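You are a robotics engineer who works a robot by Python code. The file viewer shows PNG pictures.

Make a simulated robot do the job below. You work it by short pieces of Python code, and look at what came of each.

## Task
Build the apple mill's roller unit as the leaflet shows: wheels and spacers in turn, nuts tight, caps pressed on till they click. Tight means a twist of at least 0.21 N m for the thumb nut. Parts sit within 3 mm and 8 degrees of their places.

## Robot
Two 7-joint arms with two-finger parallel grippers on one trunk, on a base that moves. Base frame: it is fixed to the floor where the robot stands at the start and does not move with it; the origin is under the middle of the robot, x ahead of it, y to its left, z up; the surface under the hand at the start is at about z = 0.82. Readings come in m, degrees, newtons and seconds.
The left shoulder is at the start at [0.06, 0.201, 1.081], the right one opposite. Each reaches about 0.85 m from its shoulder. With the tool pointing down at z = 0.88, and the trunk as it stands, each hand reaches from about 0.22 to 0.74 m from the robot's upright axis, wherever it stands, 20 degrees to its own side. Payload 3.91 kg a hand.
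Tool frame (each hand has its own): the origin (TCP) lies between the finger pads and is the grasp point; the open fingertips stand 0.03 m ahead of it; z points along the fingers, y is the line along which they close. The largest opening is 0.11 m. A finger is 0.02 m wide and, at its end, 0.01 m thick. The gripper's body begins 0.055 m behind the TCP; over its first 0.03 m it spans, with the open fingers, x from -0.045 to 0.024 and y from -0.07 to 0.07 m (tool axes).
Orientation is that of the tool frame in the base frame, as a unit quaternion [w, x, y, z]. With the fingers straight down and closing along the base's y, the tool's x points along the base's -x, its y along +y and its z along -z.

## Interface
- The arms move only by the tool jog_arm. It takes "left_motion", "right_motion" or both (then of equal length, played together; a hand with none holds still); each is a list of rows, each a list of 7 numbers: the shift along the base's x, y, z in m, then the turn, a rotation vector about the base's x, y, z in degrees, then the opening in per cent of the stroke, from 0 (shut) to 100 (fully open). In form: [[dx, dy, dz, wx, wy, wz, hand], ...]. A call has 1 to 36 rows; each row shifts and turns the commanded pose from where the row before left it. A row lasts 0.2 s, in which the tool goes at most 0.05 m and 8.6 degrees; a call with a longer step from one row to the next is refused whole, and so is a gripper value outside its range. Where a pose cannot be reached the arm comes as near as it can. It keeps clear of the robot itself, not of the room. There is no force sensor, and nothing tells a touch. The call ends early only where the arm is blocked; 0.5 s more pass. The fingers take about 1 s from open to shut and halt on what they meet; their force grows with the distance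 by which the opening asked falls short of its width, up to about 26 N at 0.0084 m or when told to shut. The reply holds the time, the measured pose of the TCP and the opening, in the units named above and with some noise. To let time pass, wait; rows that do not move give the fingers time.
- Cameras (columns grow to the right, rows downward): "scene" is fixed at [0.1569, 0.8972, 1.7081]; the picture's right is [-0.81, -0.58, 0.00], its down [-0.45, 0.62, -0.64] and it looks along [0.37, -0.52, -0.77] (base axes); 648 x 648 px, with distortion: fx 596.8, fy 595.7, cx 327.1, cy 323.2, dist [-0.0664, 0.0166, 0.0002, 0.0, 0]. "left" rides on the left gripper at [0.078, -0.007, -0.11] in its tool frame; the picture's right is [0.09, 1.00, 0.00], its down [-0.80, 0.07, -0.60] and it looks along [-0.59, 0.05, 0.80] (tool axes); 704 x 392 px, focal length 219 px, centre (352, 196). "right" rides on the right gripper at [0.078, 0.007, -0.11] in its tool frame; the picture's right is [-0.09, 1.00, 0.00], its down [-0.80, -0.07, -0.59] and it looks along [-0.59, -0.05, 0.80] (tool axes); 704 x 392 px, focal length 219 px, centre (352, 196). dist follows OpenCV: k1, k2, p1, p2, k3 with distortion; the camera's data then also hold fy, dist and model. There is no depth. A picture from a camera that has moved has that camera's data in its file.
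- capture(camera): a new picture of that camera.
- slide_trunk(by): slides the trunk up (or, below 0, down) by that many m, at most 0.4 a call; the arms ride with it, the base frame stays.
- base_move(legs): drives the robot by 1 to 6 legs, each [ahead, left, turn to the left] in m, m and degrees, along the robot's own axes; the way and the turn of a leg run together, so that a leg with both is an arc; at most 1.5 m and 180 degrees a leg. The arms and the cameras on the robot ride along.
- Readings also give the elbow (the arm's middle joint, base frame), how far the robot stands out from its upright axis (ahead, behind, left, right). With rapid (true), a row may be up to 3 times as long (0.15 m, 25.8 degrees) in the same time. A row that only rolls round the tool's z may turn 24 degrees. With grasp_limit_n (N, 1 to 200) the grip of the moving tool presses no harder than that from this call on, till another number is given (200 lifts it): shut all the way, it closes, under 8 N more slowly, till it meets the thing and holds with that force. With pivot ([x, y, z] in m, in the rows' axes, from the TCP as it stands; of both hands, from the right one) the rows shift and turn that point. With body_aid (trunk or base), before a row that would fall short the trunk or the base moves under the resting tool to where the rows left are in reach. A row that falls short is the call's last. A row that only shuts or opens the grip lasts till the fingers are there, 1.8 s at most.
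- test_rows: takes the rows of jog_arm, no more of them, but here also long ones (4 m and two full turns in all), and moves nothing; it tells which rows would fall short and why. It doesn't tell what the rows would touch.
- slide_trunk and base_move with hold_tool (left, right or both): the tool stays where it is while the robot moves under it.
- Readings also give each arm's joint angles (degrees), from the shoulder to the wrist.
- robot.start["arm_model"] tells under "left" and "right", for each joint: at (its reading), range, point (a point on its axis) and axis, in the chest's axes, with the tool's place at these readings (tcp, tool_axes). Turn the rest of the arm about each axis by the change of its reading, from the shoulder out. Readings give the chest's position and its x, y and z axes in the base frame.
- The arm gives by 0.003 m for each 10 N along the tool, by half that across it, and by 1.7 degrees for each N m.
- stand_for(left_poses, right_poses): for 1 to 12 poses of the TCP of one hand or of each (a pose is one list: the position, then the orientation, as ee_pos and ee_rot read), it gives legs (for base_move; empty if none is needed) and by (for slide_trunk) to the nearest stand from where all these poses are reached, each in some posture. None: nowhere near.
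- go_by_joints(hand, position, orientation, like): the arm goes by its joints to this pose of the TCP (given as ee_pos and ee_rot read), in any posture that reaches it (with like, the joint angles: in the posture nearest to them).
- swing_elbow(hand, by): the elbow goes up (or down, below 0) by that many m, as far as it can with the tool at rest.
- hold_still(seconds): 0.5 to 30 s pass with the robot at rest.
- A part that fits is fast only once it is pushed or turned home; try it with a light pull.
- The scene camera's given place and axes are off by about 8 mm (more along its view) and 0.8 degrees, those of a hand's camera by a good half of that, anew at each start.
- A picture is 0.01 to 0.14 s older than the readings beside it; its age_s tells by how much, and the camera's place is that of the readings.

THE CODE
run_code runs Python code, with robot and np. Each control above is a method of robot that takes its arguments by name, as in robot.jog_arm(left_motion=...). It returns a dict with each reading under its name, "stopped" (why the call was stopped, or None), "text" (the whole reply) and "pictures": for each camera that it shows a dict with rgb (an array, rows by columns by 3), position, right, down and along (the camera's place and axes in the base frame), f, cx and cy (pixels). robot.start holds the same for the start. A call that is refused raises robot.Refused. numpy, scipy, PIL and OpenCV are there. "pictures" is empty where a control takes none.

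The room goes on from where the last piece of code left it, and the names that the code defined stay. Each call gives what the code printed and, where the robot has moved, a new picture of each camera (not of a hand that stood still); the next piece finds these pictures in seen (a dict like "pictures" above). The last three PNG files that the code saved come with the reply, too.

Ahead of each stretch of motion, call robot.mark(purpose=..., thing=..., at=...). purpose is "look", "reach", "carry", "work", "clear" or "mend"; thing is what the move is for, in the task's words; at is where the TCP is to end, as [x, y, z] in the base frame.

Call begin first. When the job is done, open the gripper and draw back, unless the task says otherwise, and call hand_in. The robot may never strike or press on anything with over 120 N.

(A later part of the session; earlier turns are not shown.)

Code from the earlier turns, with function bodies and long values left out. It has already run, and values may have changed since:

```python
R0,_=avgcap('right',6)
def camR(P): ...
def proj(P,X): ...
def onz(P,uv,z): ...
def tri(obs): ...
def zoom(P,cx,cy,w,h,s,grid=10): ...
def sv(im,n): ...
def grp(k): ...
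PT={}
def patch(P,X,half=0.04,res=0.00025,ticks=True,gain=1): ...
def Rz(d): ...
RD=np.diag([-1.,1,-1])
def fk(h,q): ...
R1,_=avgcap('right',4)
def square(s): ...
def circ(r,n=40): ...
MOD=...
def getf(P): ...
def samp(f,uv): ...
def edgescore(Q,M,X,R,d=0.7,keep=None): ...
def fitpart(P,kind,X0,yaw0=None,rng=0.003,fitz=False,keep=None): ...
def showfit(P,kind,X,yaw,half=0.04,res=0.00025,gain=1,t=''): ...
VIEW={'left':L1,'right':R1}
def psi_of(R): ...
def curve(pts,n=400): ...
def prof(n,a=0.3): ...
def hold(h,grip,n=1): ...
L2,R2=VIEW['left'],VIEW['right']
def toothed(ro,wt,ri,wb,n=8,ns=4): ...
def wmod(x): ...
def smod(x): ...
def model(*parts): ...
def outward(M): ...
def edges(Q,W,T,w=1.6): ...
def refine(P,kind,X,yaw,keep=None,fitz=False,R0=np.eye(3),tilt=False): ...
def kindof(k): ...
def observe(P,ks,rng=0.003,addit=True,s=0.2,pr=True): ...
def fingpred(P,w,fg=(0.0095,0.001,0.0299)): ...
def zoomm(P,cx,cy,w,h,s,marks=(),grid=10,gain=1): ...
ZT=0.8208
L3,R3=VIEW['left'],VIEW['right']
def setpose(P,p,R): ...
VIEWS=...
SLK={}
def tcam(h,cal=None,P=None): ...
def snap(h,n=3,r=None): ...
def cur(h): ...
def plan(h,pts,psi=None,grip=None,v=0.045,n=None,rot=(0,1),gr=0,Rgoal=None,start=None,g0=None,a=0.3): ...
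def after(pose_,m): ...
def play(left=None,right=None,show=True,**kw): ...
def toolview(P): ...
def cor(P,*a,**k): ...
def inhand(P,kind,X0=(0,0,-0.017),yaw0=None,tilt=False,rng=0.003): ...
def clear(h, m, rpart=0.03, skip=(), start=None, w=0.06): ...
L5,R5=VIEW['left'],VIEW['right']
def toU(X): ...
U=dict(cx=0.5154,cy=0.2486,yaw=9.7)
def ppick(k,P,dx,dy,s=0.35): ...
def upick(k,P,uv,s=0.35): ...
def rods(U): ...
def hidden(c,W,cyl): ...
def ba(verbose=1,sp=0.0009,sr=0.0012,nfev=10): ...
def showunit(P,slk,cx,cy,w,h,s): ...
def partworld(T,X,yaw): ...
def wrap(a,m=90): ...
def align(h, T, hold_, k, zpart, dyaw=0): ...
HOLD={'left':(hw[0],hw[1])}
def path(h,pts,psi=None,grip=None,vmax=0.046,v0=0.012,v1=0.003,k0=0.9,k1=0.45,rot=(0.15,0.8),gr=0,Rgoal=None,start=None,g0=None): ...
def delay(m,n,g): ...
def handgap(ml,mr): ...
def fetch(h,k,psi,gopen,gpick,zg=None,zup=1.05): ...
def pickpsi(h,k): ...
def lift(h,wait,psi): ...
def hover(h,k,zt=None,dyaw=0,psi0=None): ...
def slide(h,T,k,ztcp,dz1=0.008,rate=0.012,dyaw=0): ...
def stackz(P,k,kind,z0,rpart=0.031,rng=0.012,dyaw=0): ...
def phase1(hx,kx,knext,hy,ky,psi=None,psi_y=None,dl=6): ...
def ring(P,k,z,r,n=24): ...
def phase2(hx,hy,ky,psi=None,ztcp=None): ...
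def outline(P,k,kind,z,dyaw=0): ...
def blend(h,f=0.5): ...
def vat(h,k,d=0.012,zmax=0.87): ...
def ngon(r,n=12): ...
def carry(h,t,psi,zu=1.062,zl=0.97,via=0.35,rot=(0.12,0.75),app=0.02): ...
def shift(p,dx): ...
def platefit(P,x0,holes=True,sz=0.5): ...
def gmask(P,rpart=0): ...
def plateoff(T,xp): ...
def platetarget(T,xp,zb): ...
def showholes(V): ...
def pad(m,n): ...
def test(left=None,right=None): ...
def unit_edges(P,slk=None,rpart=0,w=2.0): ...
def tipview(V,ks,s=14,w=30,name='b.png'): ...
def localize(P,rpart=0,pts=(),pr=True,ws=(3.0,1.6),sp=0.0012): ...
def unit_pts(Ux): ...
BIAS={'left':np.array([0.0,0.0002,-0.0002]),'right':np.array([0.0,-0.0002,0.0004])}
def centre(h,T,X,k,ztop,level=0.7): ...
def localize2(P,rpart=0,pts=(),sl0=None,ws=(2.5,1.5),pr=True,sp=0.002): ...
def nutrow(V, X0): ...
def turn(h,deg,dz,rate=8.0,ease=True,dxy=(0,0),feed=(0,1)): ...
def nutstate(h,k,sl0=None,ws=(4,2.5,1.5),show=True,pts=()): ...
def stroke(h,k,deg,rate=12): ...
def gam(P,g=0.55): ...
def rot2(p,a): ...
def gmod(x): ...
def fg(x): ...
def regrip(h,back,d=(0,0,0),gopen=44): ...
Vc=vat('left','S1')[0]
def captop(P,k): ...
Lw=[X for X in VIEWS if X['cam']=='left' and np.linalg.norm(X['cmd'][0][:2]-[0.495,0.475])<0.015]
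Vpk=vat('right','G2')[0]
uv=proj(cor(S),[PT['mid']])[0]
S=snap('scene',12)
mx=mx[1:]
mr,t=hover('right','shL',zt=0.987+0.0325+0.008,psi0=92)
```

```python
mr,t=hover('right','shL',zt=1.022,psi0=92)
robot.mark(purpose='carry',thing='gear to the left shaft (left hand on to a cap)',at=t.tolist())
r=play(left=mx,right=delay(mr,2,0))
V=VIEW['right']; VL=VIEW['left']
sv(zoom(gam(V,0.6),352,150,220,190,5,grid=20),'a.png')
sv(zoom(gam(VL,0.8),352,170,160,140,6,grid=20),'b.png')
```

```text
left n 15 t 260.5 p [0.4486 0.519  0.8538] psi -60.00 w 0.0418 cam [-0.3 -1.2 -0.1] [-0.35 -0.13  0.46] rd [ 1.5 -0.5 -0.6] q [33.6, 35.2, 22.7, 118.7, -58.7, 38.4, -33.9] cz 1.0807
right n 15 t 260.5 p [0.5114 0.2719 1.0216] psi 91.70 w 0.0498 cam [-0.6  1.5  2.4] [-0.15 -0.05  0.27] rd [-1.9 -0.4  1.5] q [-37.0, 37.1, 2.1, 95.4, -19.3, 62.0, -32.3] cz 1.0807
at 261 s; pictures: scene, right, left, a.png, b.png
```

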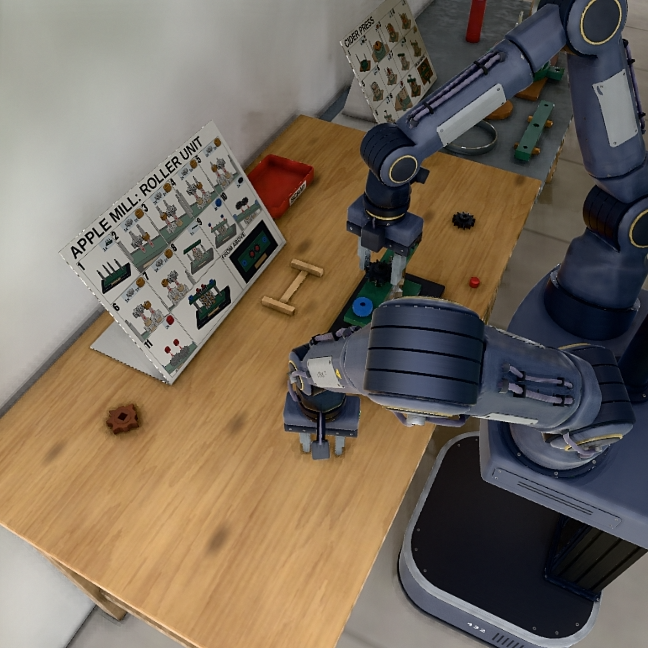

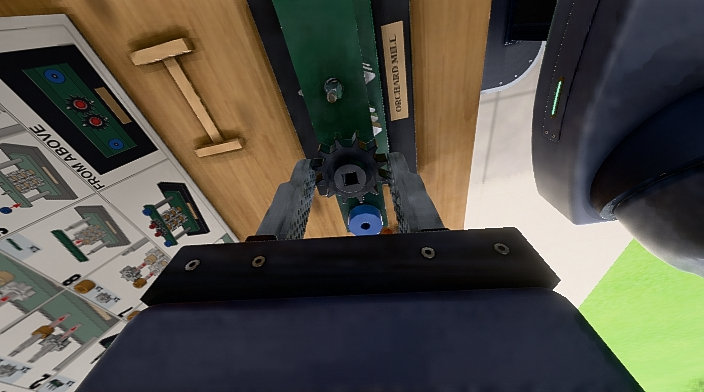

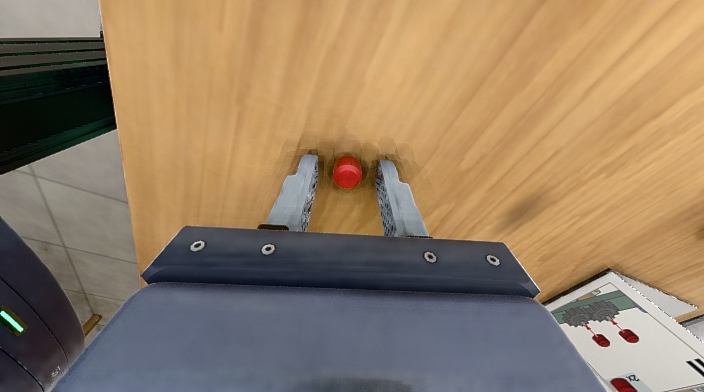

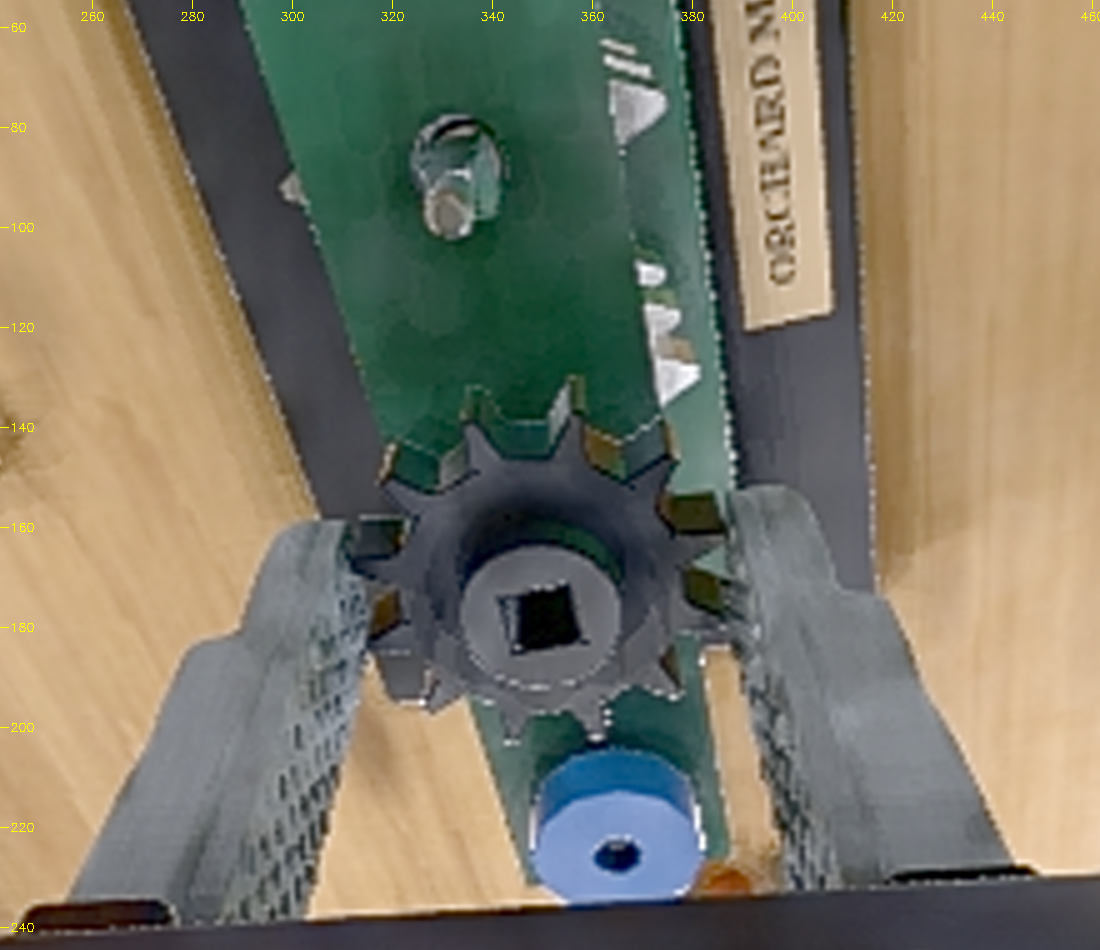

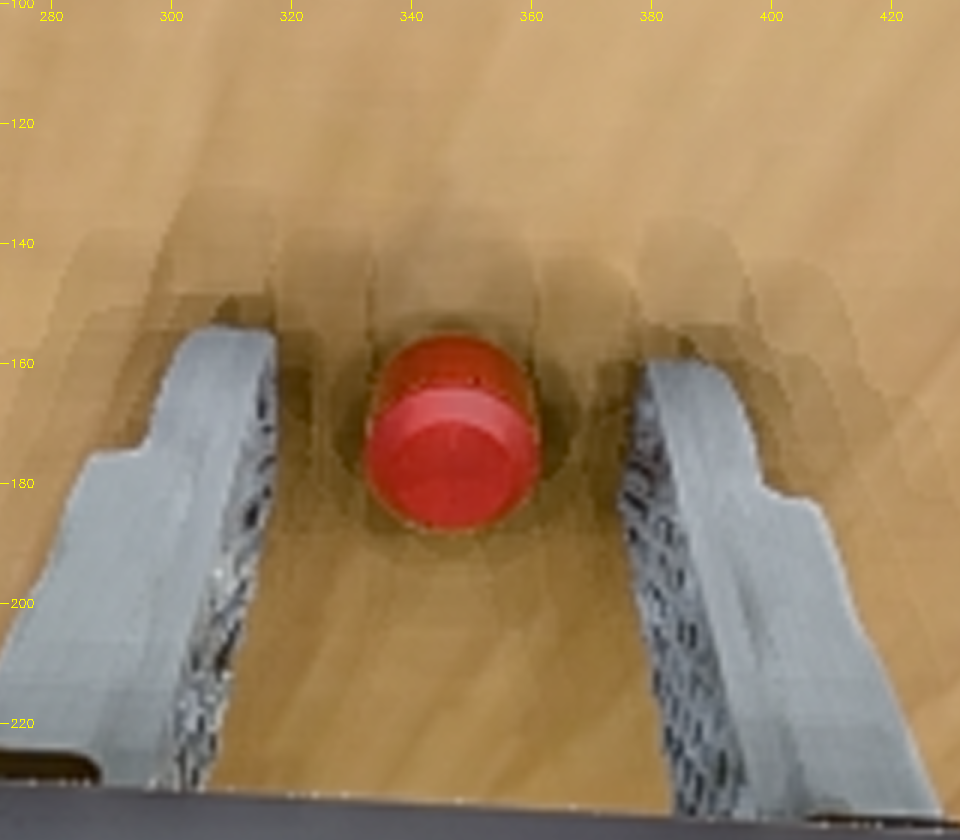

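```python
V=snap('right',10)
Xa,ya,Xb,yb=inhand(V,'G',(-0.0008,0,-0.0144),7.83)
T=localize2(V,0.03); print(T[0]-cur('right')[0], psi_of(T[1]))
tipview(V,['shR'],s=20,w=36,name='b.png')
Q=toolview(V)
def gpts(X,yaw,kind='G'):
    c=MOD[kind][0]; return (Rz(yaw)@c.T).T+X
VL=snap('left',6)
print(inhand(VL,'top',(0,0,-0.0175),0))
```

```text
in hand [ -0.74  -0.02 -14.4 ] 7.47 {'med': 0.245, 'n': 161, 'size': array([ 0.07, -0.21,  0.3 ]), 'tilt': array([-0., -0.])} | free z [ -3.06   0.18 -10.52] 7.45 {'med': 0.244, 'n': 160, 'size': array([-0.16, -0.3 ,  0.02]), 'tilt': array([-0., -0.])}
loc right [-0.7  -0.32  2.45] [0.03 0.03 0.29] n 157 med 0.09 sd [0.26 0.63 0.36] 0.11
[-0.0007 -0.0003  0.0024] 91.99018432696374
{'shR': [331.6, 98.4]}
in hand [  0.61  -0.59 -17.5 ] -7.4 {'med': 0.124, 'n': 28, 'size': array([0.31]), 'tilt': array([-0., -0.])} | free z [ -2.77  -0.77 -11.99] -7.39 {'med': 0.124, 'n': 28, 'size': array([0.]), 'tilt': array([-0., -0.])}
(array([ 0.0006, -0.0006, -0.0175]), np.float64(-7.396286354529735), array([-0.0028, -0.0008, -0.012 ]), np.float64(-7.394170371954322))
at 261 s; pictures: b.png
```

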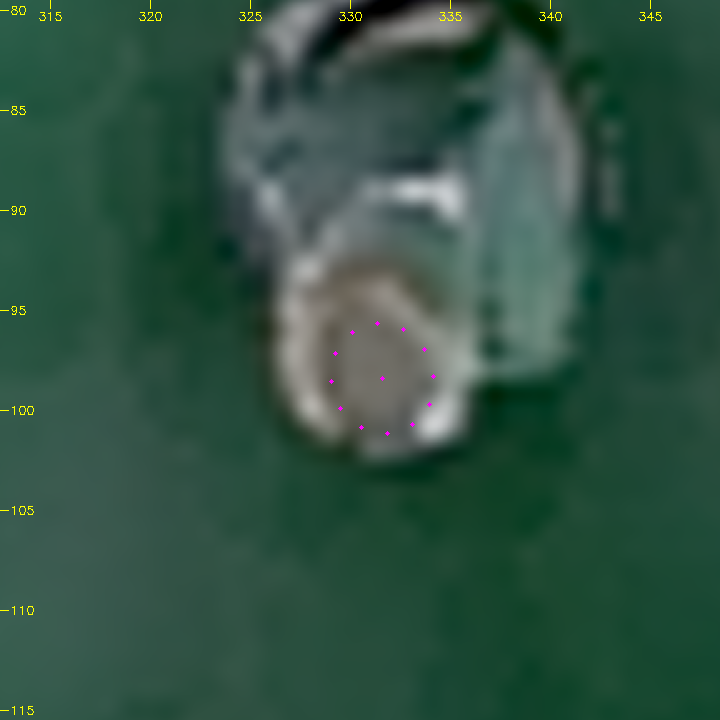

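```python
S=snap('scene',16)
def gw(T,X,yaw,kind='G'):
    c=MOD[kind][0]; return (T[1]@RD@((Rz(yaw)@c.T).T+X).T).T+T[0]
ims=[]
Sg=gam(S,0.5)
for X in [(-0.00074,0,-0.0144),(-0.00306,0.0002,-0.0105)]:
    W=gw(T,np.array(X),7.47); uv=proj(cor(S),W); c=uv.mean(0)
    ims.append(zoomm(Sg,378,278,50,60,10,np.vstack([uv,proj(cor(S),[PT['shL'],PT['shR']])])))
ims.append(zoom(Sg,378,278,50,60,10))
sv(np.hstack(ims),'a.png')
Q=toolview(V); Vg=gam(V,0.6)
ims=[]
for X in [(-0.00074,0,-0.0144),(-0.00306,0.0002,-0.0105)]:
    ims.append(zoomm(Vg,350,168,90,90,8,proj(Q,gpts(np.array(X),7.47))))
sv(np.hstack(ims),'b.png')
print(np.unique(MOD['G'][0][:,2]), np.linalg.norm(MOD['G'][0][:,:2],axis=1).max())
```

```text
[-0.0058  0.    ] 0.024586219781961256
at 261 s; pictures: a.png, b.png
```

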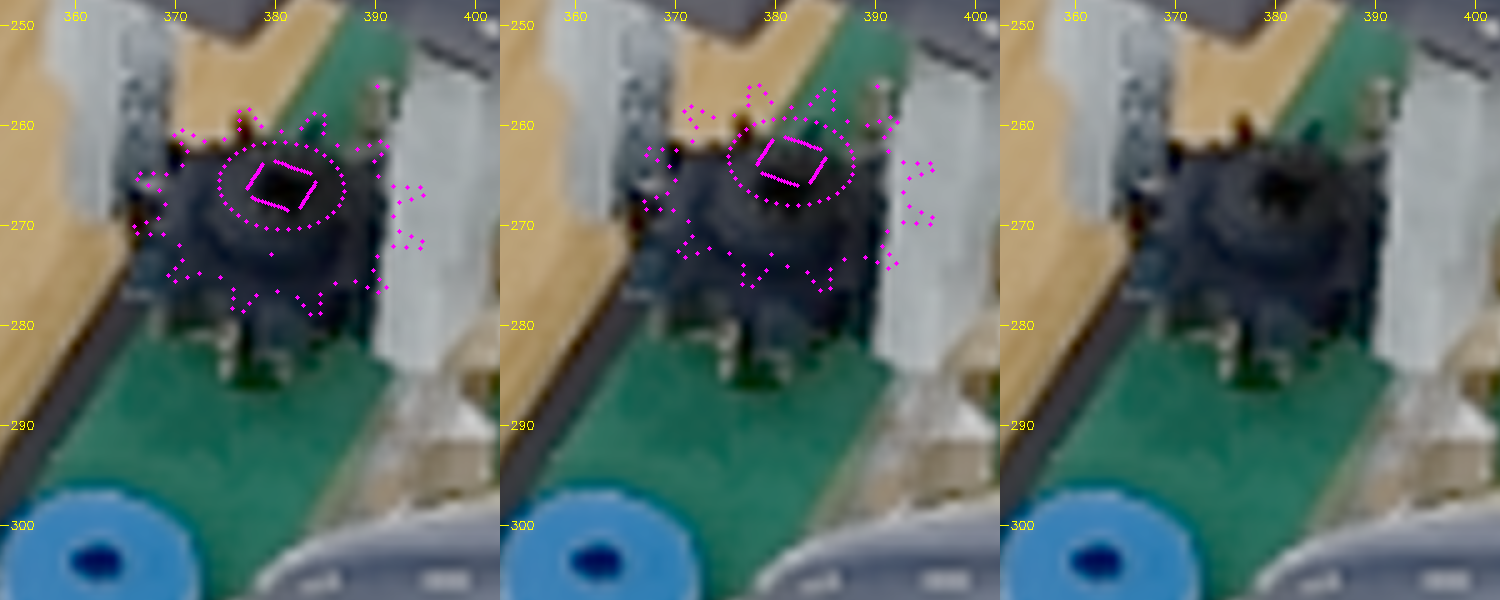

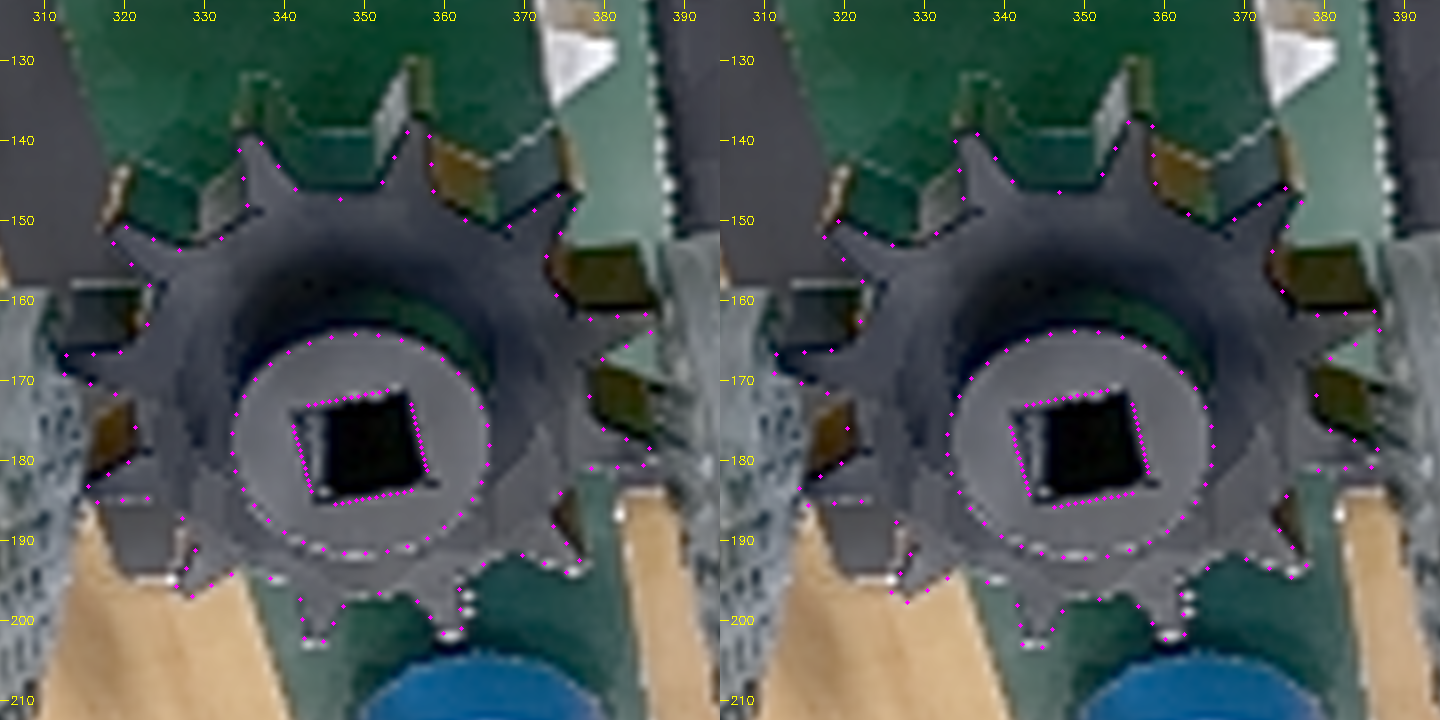

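```python
HOLD['right']=(np.array([-0.0005,0,-0.0148]),7.5)
Tb=blend('right',0.4); print(Tb[0]-cur('right')[0])
pg,Rg=align('right',Tb,HOLD['right'],'shL',0.9838); p=cur('right')[0]; print(pg,psi_of(Rg))
m1=plan('right',[np.r_[pg[:2],p[2]-0.005]],Rgoal=Rg,n=2,a=0.01)
m2=path('right',[pg],start=after(cur('right'),m1),vmax=0.005,v0=0.003,k0=0.3,v1=0.002,k1=0.6)
m=np.vstack([m1,m2]); print(np.round(m,4))
robot.mark(purpose='carry',thing='gear onto the left shaft',at=pg.tolist())
r=play(right=m)
V=snap('right',8)
Xa,ya,Xb,yb=inhand(V,'G',HOLD['right'][0],7.5)
T=localize2(V,0.03); print(T[0],T[0]-cur('right')[0], psi_of(T[1]))
S=snap('scene',12)
W=gw(T,HOLD['right'][0],7.5); Sg=gam(S,0.5)
sv(np.hstack([zoomm(Sg,378,284,60,70,10,np.vstack([proj(cor(S),W),proj(cor(S),[PT['shL'],PT['shR']])])),zoom(Sg,378,284,60,70,10)]),'b.png')
sv(zoom(gam(V,0.6),352,140,200,200,5,grid=20),'a.png')
```

```text
[-0.0003 -0.0002  0.0012]
part off [-0.29  0.26 14.95] yaw off -0.04
[0.5117 0.2717 0.9974] 91.74324262635795
[[ 0.0001 -0.0001 -0.0025 -0.0126 -0.0136  0.0208  0.    ]
 [ 0.0001 -0.0001 -0.0025 -0.0126 -0.0136  0.0208  0.    ]
 [ 0.      0.     -0.0033  0.      0.      0.      0.    ]
 [ 0.      0.     -0.0043  0.      0.      0.      0.    ]
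 [ 0.     -0.     -0.0047  0.      0.      0.      0.    ]
 [ 0.      0.     -0.0043  0.      0.      0.      0.    ]
 [ 0.      0.     -0.0026  0.      0.      0.      0.    ]]
right n 7 t 262.2 p [0.5117 0.2717 0.9974] psi 91.74 w 0.0498 cam [-1.5  0.3  0. ] [-0.26 -0.    0.23] rd [-0.   1.4 -0.6] q [-36.4, 39.3, 1.6, 97.1, -20.1, 58.1, -31.8] cz 1.0807
in hand [ -0.68   0.11 -14.8 ] 7.76 {'med': 0.234, 'n': 156, 'size': array([-0.03, -0.27,  0.06]), 'tilt': array([-0., -0.])} | free z [ -0.82   0.14 -14.57] 7.76 {'med': 0.229, 'n': 154, 'size': array([-0.04, -0.26,  0.02]), 'tilt': array([-0., -0.])}
loc right [-0.27 -0.53  2.01] [-0.01  0.08  0.17] n 147 med 0.09 sd [0.22 0.55 0.32] 0.1
[0.5114 0.2712 0.9994] [-0.0003 -0.0005  0.002 ] 91.91004537927198
at 262 s; pictures: scene, right, b.png, a.png
```

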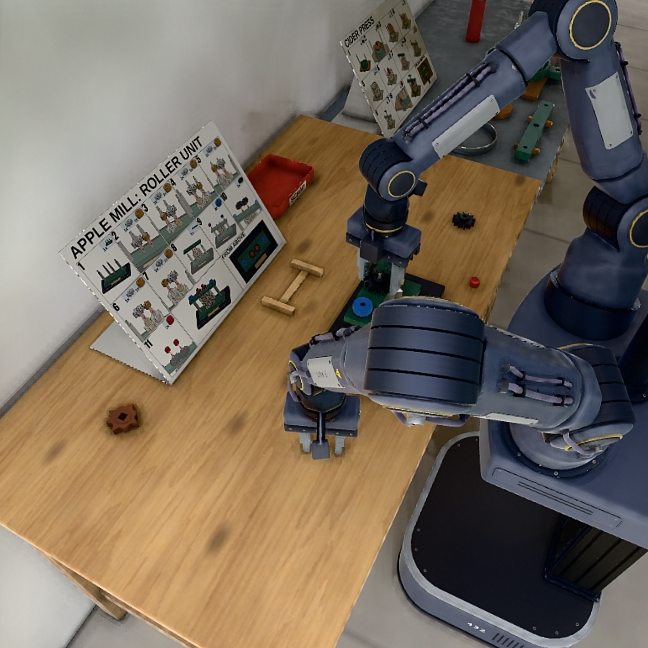

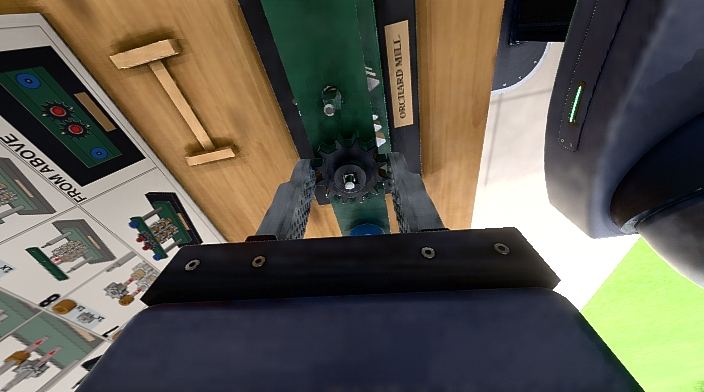

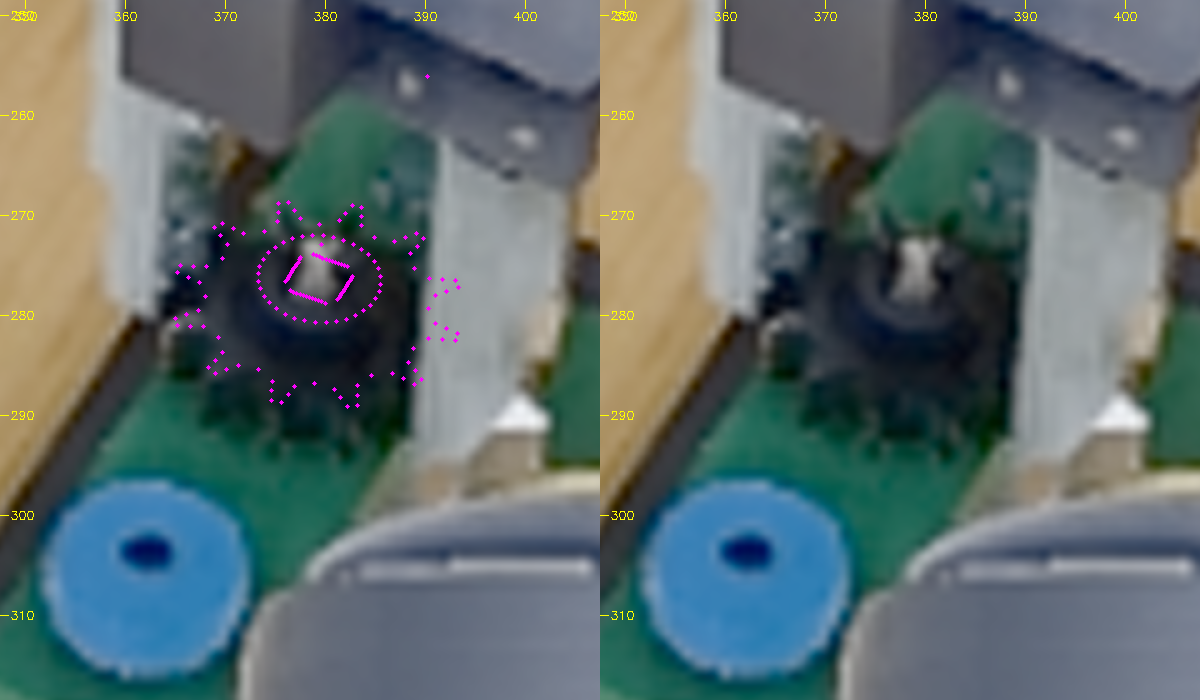

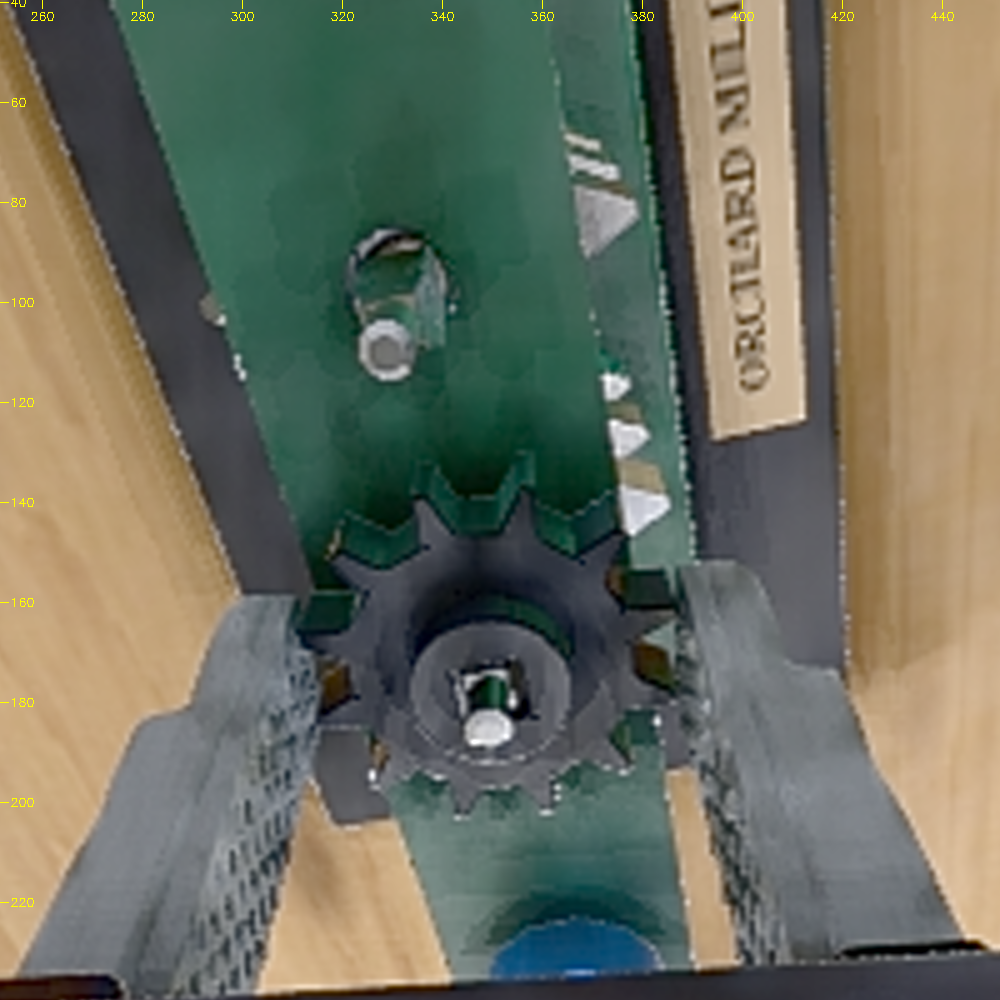

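```python
S=snap('scene',16); Sg=gam(S,0.5)
ims=[]
for x in (0.531,0.535):
    W=gpts(np.array([x,-0.131,ZT+0.0175]),54.4); uv=proj(cor(S),W)
    ims.append(zoomm(Sg,463,219,36,36,14,uv,grid=5))
ims.append(zoom(Sg,463,219,36,36,14,grid=5))
sv(np.hstack(ims),'a.png')
# earlier right-hand views that show G1 well
out=[]
for i,Vv in enumerate(VIEWS):
    if Vv['cam']!='right': continue
    Q=cor(Vv); X=np.array([0.533,-0.131,ZT+0.0175]); c=(X-Q['position'])@camR(Q)
    if c[2]<=0: continue
    uv=proj(Q,[X])[0]
    if 30<uv[0]<674 and 25<uv[1]<225: out.append((round(float(np.linalg.norm(c)),3),i,uv.round().tolist()))
out.sort(); print(out[:14])
```

```text
[(0.217, 82, [633.0, 157.0]), (0.34, 53, [426.0, 121.0]), (0.417, 72, [539.0, 181.0]), (0.417, 73, [539.0, 181.0]), (0.417, 75, [539.0, 181.0]), (0.417, 77, [539.0, 181.0]), (0.427, 67, [516.0, 199.0]), (0.427, 70, [510.0, 205.0]), (0.429, 66, [514.0, 197.0]), (0.438, 64, [510.0, 192.0]), (0.544, 3, [62.0, 52.0])]
at 262 s; pictures: a.png
```

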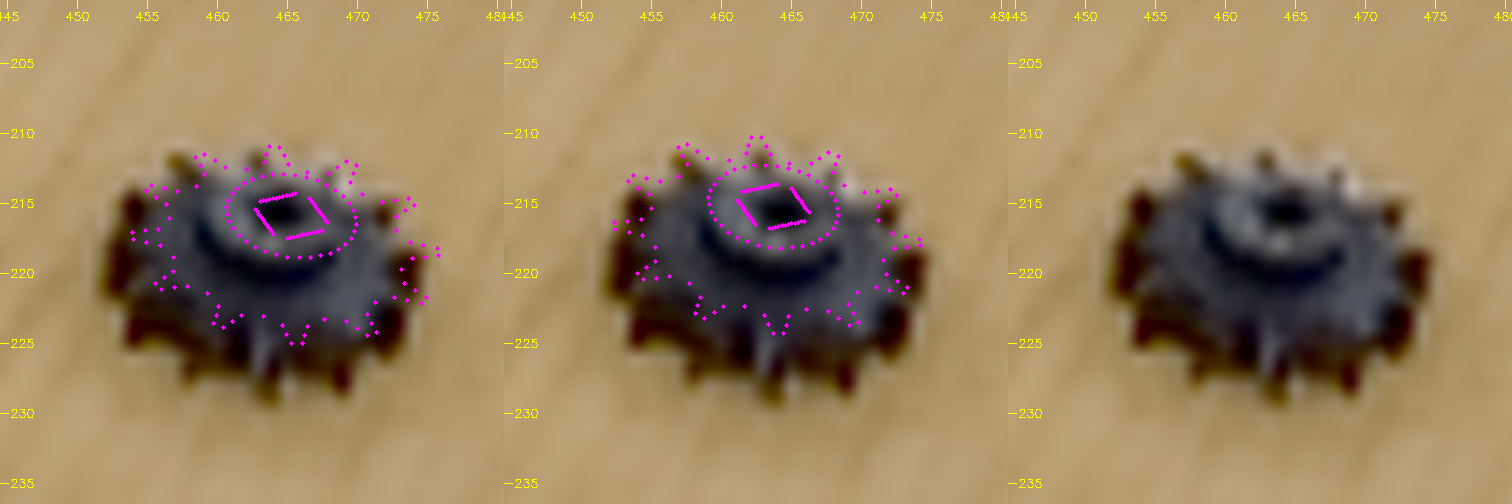

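```python
print(onz(cor(S),np.array([[464.1,215.9]]),ZT+0.0175))
ims=[]
for i in (82,53):
    Vv=VIEWS[i]; ims.append(patch(gam(Vv,0.6),np.array([0.533,-0.129,ZT+0.018]),half=0.04,res=0.00015))
ims.append(patch(Sg,np.array([0.533,-0.129,ZT+0.018]),half=0.04,res=0.00015))
sv(np.hstack(ims),'a.png')
```

```text
[[ 0.5333 -0.1294  0.8383]]
at 262 s; pictures: a.png
```

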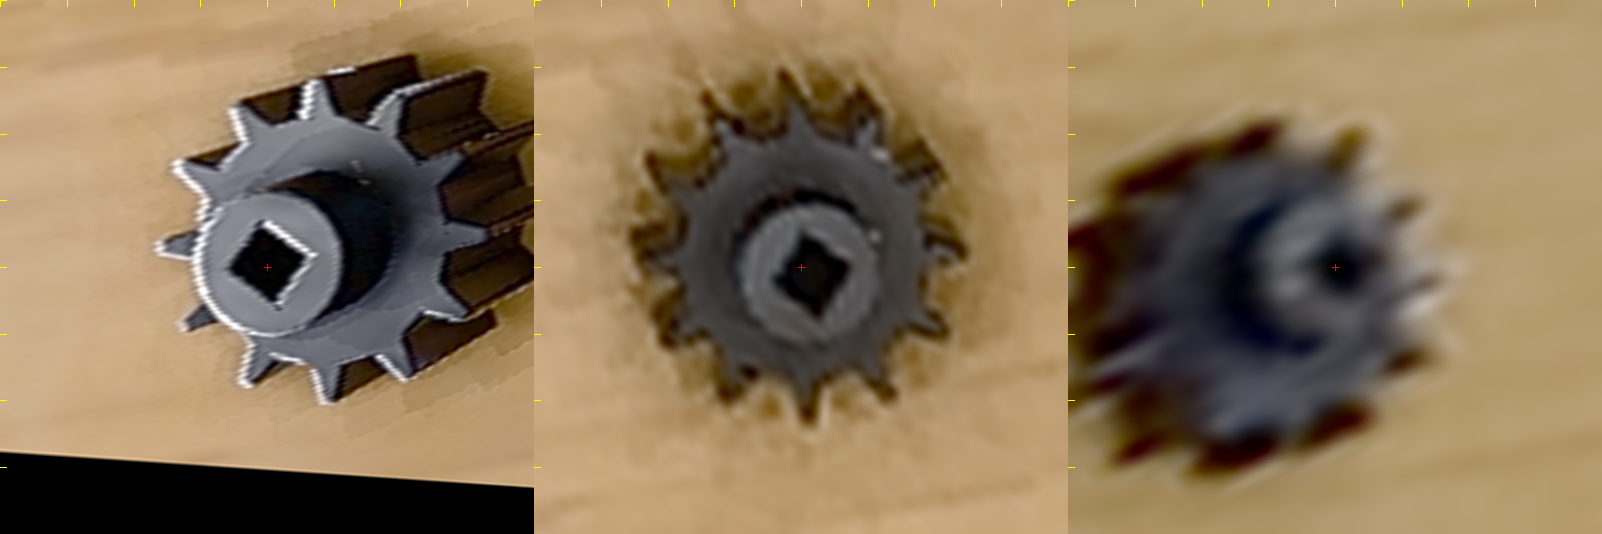

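```python
PT['G1']=np.array([0.5334,-0.1295,ZT+0.018])
m,g=fetch('right','G1',47.2,60,66,zg=ZT+0.032)
print(np.round(m,4)); print(clear('right',m,0,w=0.066)); test(None,m)
robot.mark(purpose='reach',thing='second gear',at=g.tolist())
r=play(right=m)
V=snap('right',8)
Xa,ya,Xb,yb=inhand(V,'G',(0,0,-0.0144),7.5)
Q=toolview(V)
sv(zoomm(gam(V,0.6),350,168,140,110,7,proj(Q,gpts(Xa,ya))),'a.png')
S=snap('scene',12); Sg=gam(S,0.5)
W=gpts(np.r_[PT['shL'][:2],0.9838],U['yaw'])
sv(np.hstack([zoomm(Sg,380,280,60,70,10,np.vstack([proj(cor(S),W),proj(cor(S),[PT['shL'],PT['shR']])])),zoom(Sg,380,280,60,70,10)]),'b.png')
```

```text
[[ 0.      0.      0.      0.      0.      0.     60.    ]
 [ 0.     -0.0002  0.0188  0.      0.     -0.     60.    ]
 [ 0.0006 -0.0118  0.0372  0.      0.     -0.     60.    ]
 [ 0.0024 -0.0435  0.0074  0.      0.     -0.     60.    ]
 [ 0.0024 -0.0448 -0.0014  0.0001  0.0001 -0.1464 60.    ]
 [ 0.0024 -0.0448 -0.0022  0.0031  0.0014 -3.9378 66.    ]
 [ 0.0024 -0.0448 -0.0032  0.0043  0.002  -5.5332 66.    ]
 [ 0.0024 -0.0446 -0.0047  0.0051  0.0024 -6.5714 66.    ]
 [ 0.0024 -0.0443 -0.0072  0.0055  0.0025 -7.0526 66.    ]
 [ 0.0023 -0.0433 -0.0115  0.0054  0.0025 -6.9766 66.    ]
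 [ 0.0021 -0.0396 -0.0206  0.0049  0.0023 -6.3435 66.    ]
 [ 0.0014 -0.0263 -0.0357  0.004   0.0019 -5.1533 66.    ]
 [ 0.0005 -0.0101 -0.0436  0.0022  0.001  -2.8285 66.    ]
 [ 0.0001 -0.0025 -0.0378  0.      0.     -0.     66.    ]
 [ 0.     -0.0004 -0.0214  0.      0.     -0.     66.    ]
 [ 0.     -0.0001 -0.0119  0.      0.     -0.     66.    ]
 [ 0.     -0.     -0.0066  0.      0.     -0.     66.    ]]
[ 25.  25.  25.  39.  44.  51.  60.  87. 118. 151. 174. 187. 193. 196. 198. 198. 198.]
right n 17 t 266.4 p [ 0.5334 -0.1295  0.8528] psi 47.20 w 0.0729 cam [-1.3 -0.6  1.1] [-0.14 -0.06  0.21] rd [-0.7 -1.2  1.6] q [9.9, 30.8, -23.4, 117.4, -14.4, 24.4, -54.5] cz 1.0809
in hand [  0.11   0.03 -14.4 ] 7.11 {'med': 0.201, 'n': 167, 'size': array([ 0.  , -0.25,  0.06]), 'tilt': array([0., 0.])} | free z [ -0.08   0.05 -14.1 ] 7.12 {'med': 0.197, 'n': 167, 'size': array([-0.01, -0.26,  0.02]), 'tilt': array([0., 0.])}
at 266 s; pictures: scene, right, a.png, b.png
```

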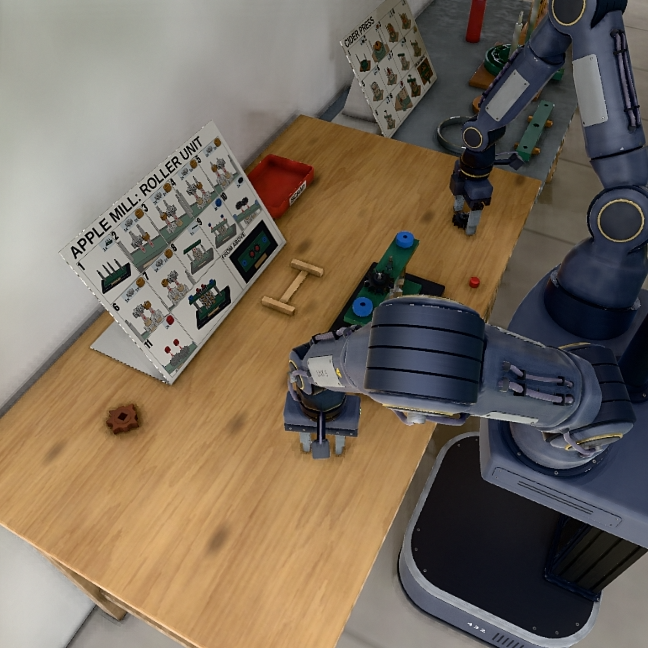

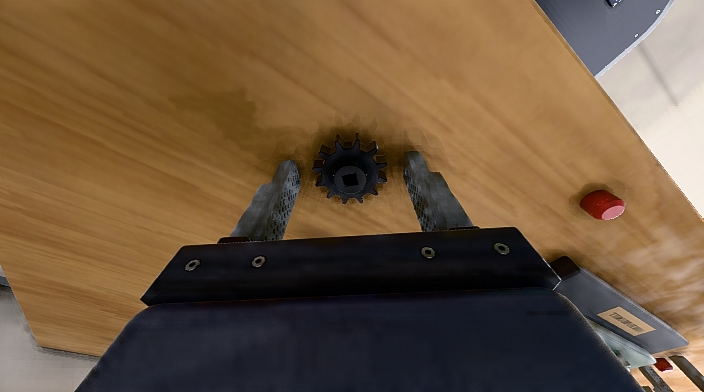

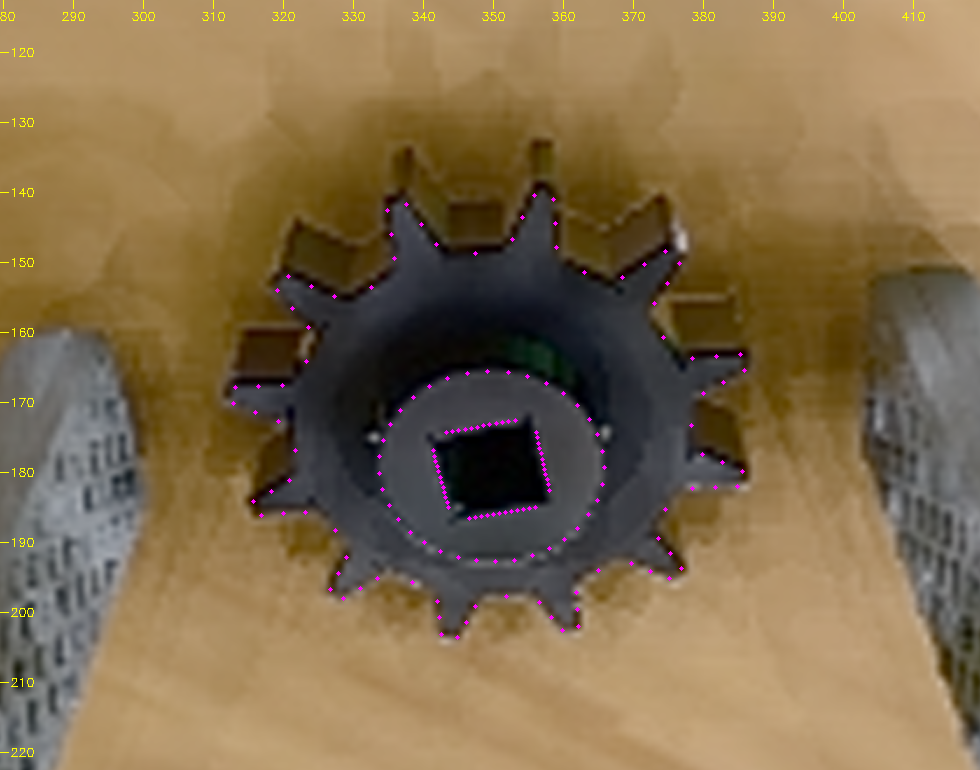

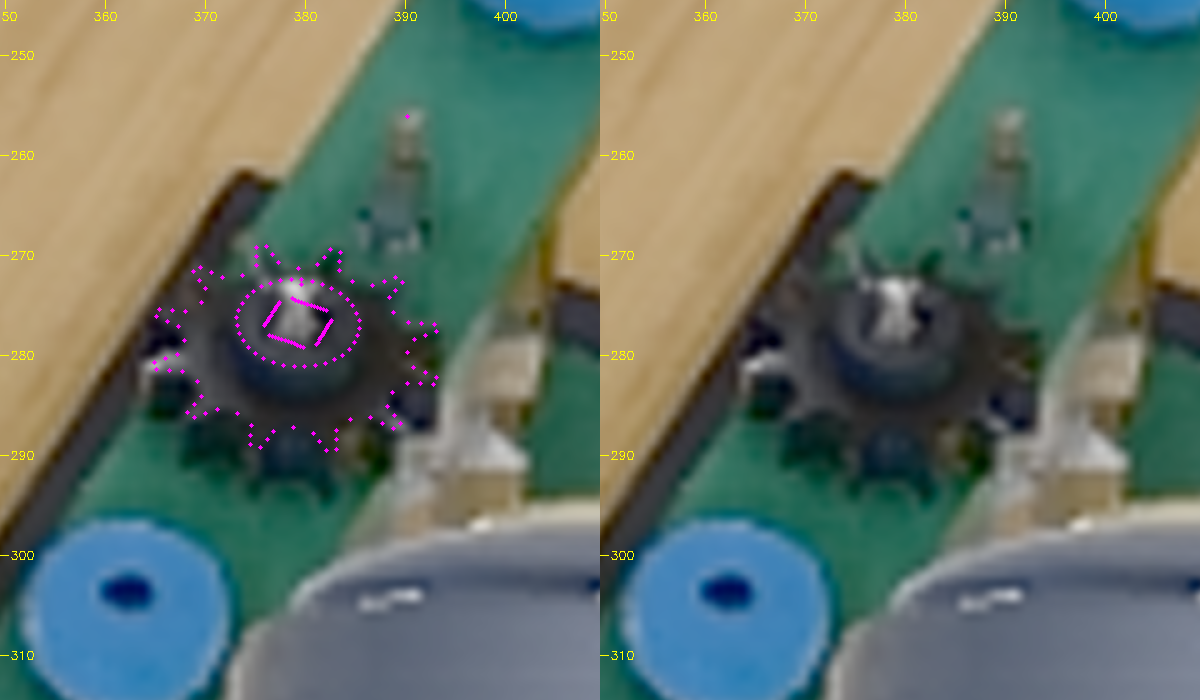

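```python
VG1=V
robot.mark(purpose='reach',thing='second gear',at=cur('right')[0].tolist())
r=play(right=hold('right',0))
V=snap('right',8)
Xa,ya,Xb,yb=inhand(V,'G',(0,0,-0.0145),7.5)
Q=toolview(V)
sv(zoomm(gam(V,0.6),350,168,140,110,7,proj(Q,gpts(Xa,ya))),'a.png')
HOLD['right']=(np.array([Xa[0],0,-0.0146]),ya)
psi=92+wrap(U['yaw']-ya-92); t=np.r_[PT['shR'][:2]-(Rz(psi)@HOLD['right'][0])[:2],1.021]-BIAS['right']
m=carry('right',t,psi,zu=1.062); print(psi,t); print(np.round(m,4)); print(clear('right',m,0.028,skip=('shR',),w=0.05)); test(None,m)
ims=[patch(gam(Vv,0.8),np.array([0.4229,0.0332,0.8363]),half=0.025,res=0.0001) for Vv in (VG1,VIEWS[[i for i,v in enumerate(VIEWS) if v['cam']=='right' and abs(v['cmd'][0][1]+0.02)<0.003][-1]],S)]
sv(np.hstack(ims),'b.png')
```

```text
right n 1 t 268.0 p [ 0.5334 -0.1295  0.8528] psi 47.20 w 0.0503 cam [-1.   1.2  1.4] [-0.11 -0.14  0.27] rd [-1.1 -0.8  2.1] q [10.0, 30.6, -23.3, 117.5, -14.3, 24.4, -54.6] cz 1.0809
in hand [ -0.58   0.09 -14.5 ] 7.27 {'med': 0.152, 'n': 167, 'size': array([ 0.27, -0.18, -0.09]), 'tilt': array([0., 0.])} | free z [ -0.38   0.07 -14.84] 7.27 {'med': 0.153, 'n': 167, 'size': array([ 0.3 , -0.17, -0.03]), 'tilt': array([0., 0.])}
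92.25878923105032 [0.519  0.2265 1.0206]
[[-0.      0.0009  0.0185  0.      0.      0.      0.    ]
 [-0.0003  0.0082  0.0386  0.      0.      0.      0.    ]
 [-0.0008  0.0195  0.0399  0.0039  0.0013  3.98    0.    ]
 [-0.0011  0.0263  0.0358  0.006   0.002   6.1096  0.    ]
 [-0.0013  0.0312  0.0316  0.0072  0.0024  7.3164  0.    ]
 [-0.0015  0.0368  0.0241  0.0076  0.0025  7.7319  0.    ]
 [-0.0017  0.042   0.0142  0.0074  0.0024  7.5463  0.    ]
 [-0.0018  0.0439  0.0064  0.0065  0.0021  6.5824  0.    ]
 [-0.0018  0.0444  0.002   0.0048  0.0016  4.8848  0.    ]
 [-0.0017  0.043  -0.0001  0.0009  0.0003  0.9073  0.    ]
 [-0.0013  0.0317 -0.0012  0.      0.      0.      0.    ]
 [-0.0009  0.0217 -0.0034  0.      0.      0.      0.    ]
 [-0.0003  0.0064 -0.0121  0.      0.      0.      0.    ]
 [ 0.      0.     -0.0106  0.      0.      0.      0.    ]
 [-0.     -0.     -0.0073  0.      0.      0.      0.    ]
 [ 0.      0.     -0.0051  0.      0.      0.      0.    ]
 [ 0.      0.     -0.0035  0.      0.      0.      0.    ]]
[197. 189. 174. 163. 159. 130.  96.  64.  50.  50.  49.  35.  21.  13.   9.   9.   9.]
at 268 s; pictures: scene, right, a.png, b.png
```

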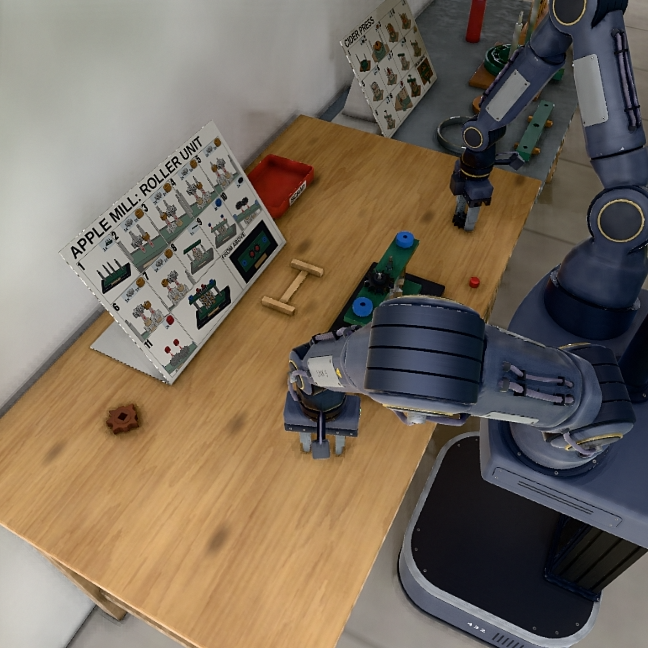

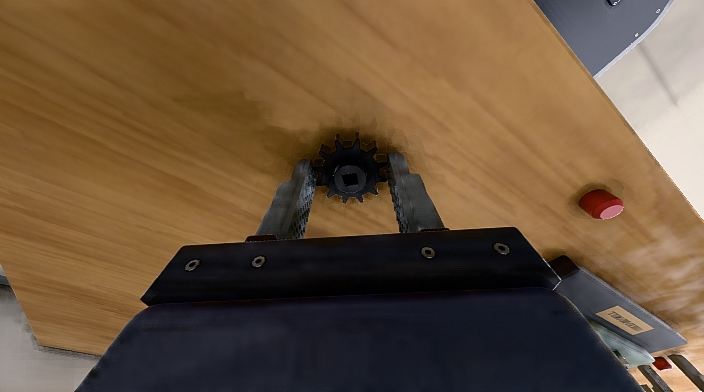

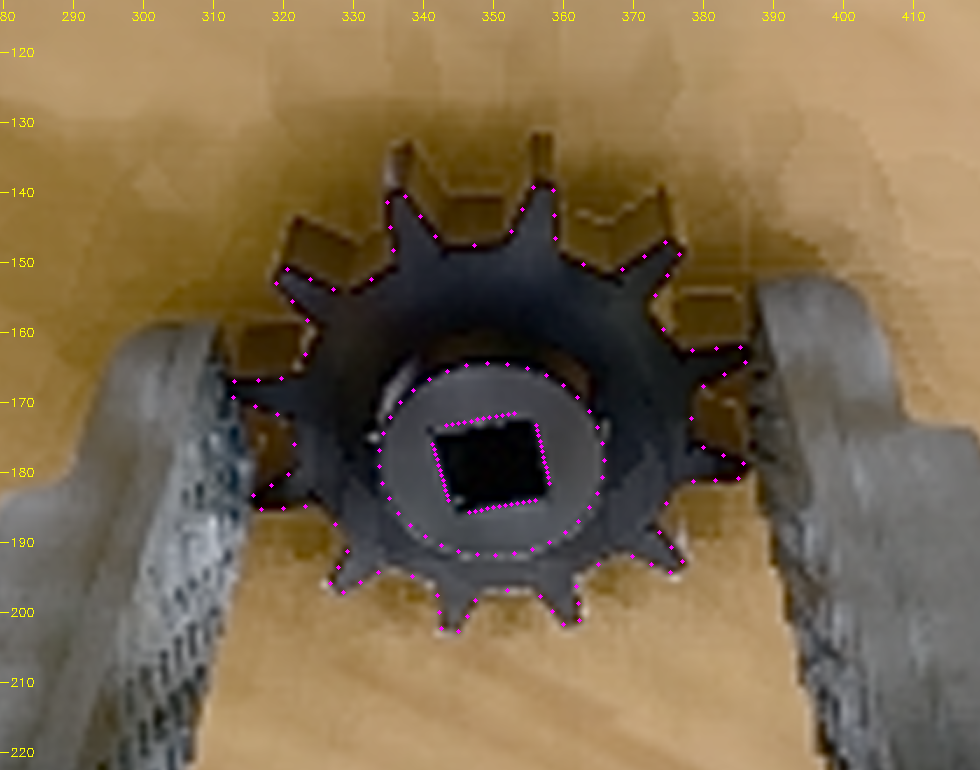

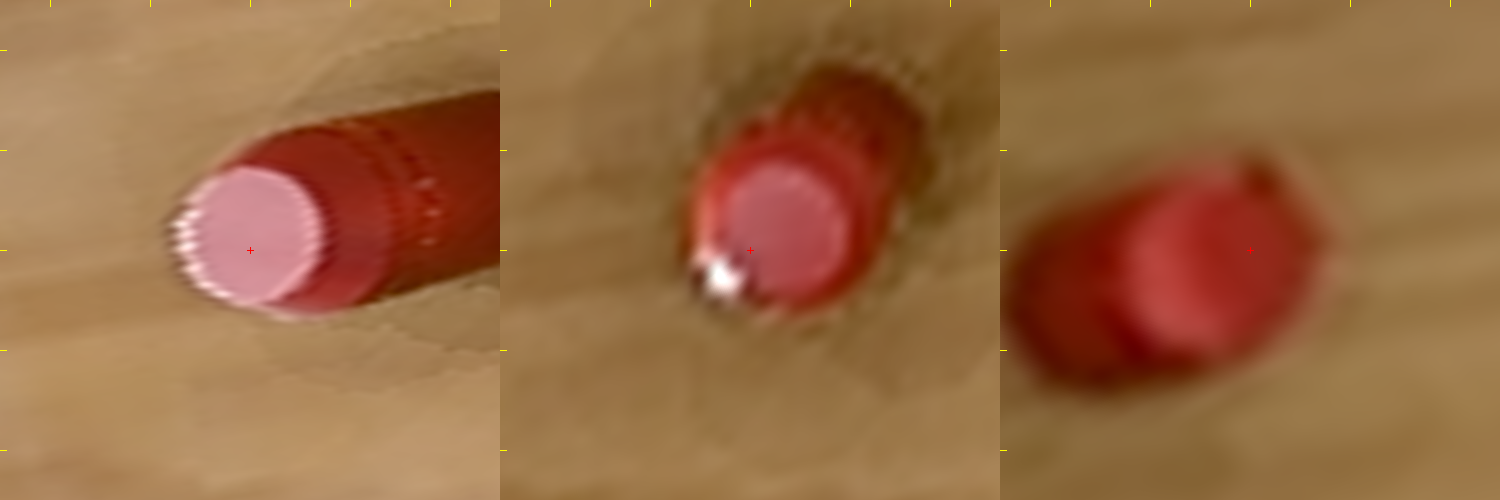

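```python
PT['capR']=np.array([0.4242,0.0327,0.8363])
robot.mark(purpose='carry',thing='second gear to the right shaft',at=t.tolist())
r=play(right=m)
V=snap('right',10)
Xa,ya,Xb,yb=inhand(V,'G',HOLD['right'][0],7.3)
T=localize2(V,0.03); print(T[0],T[0]-cur('right')[0], psi_of(T[1]))
S=snap('scene',12); Sg=gam(S,0.5)
W=gw(T,Xa,ya)
sv(np.hstack([zoomm(Sg,388,262,60,70,10,np.vstack([proj(cor(S),W),proj(cor(S),[PT['shL'],PT['shR']])])),zoom(Sg,388,262,60,70,10)]),'b.png')
sv(showunit(gam(V,0.6)|{'ued':V['ued']},SLK[id(V)],352,130,220,230,4.5),'a.png')
```

```text
right n 17 t 271.8 p [0.519  0.2265 1.0206] psi 92.26 w 0.0503 cam [-0.9 -0.1  1.6] [-0.13  0.1   0.08] rd [-1.8  0.2  2.2] q [-34.8, 32.0, -1.4, 100.9, -18.6, 60.0, -38.0] cz 1.0805
in hand [ -0.04   0.09 -14.6 ] 7.3 {'med': 0.214, 'n': 162, 'size': array([-0.03, -0.38,  0.22]), 'tilt': array([-0., -0.])} | free z [ -1.21   0.2  -12.72] 7.17 {'med': 0.234, 'n': 162, 'size': array([-0.2 , -0.44,  0.03]), 'tilt': array([-0., -0.])}
loc right [-1.72 -0.57  2.62] [-0.12  0.04  0.07] n 144 med 0.08 sd [0.24 0.29 0.38] 0.09
[0.5173 0.2259 1.0232] [-0.0017 -0.0006  0.0026] 92.32820959055478
at 272 s; pictures: scene, right, b.png, a.png
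```

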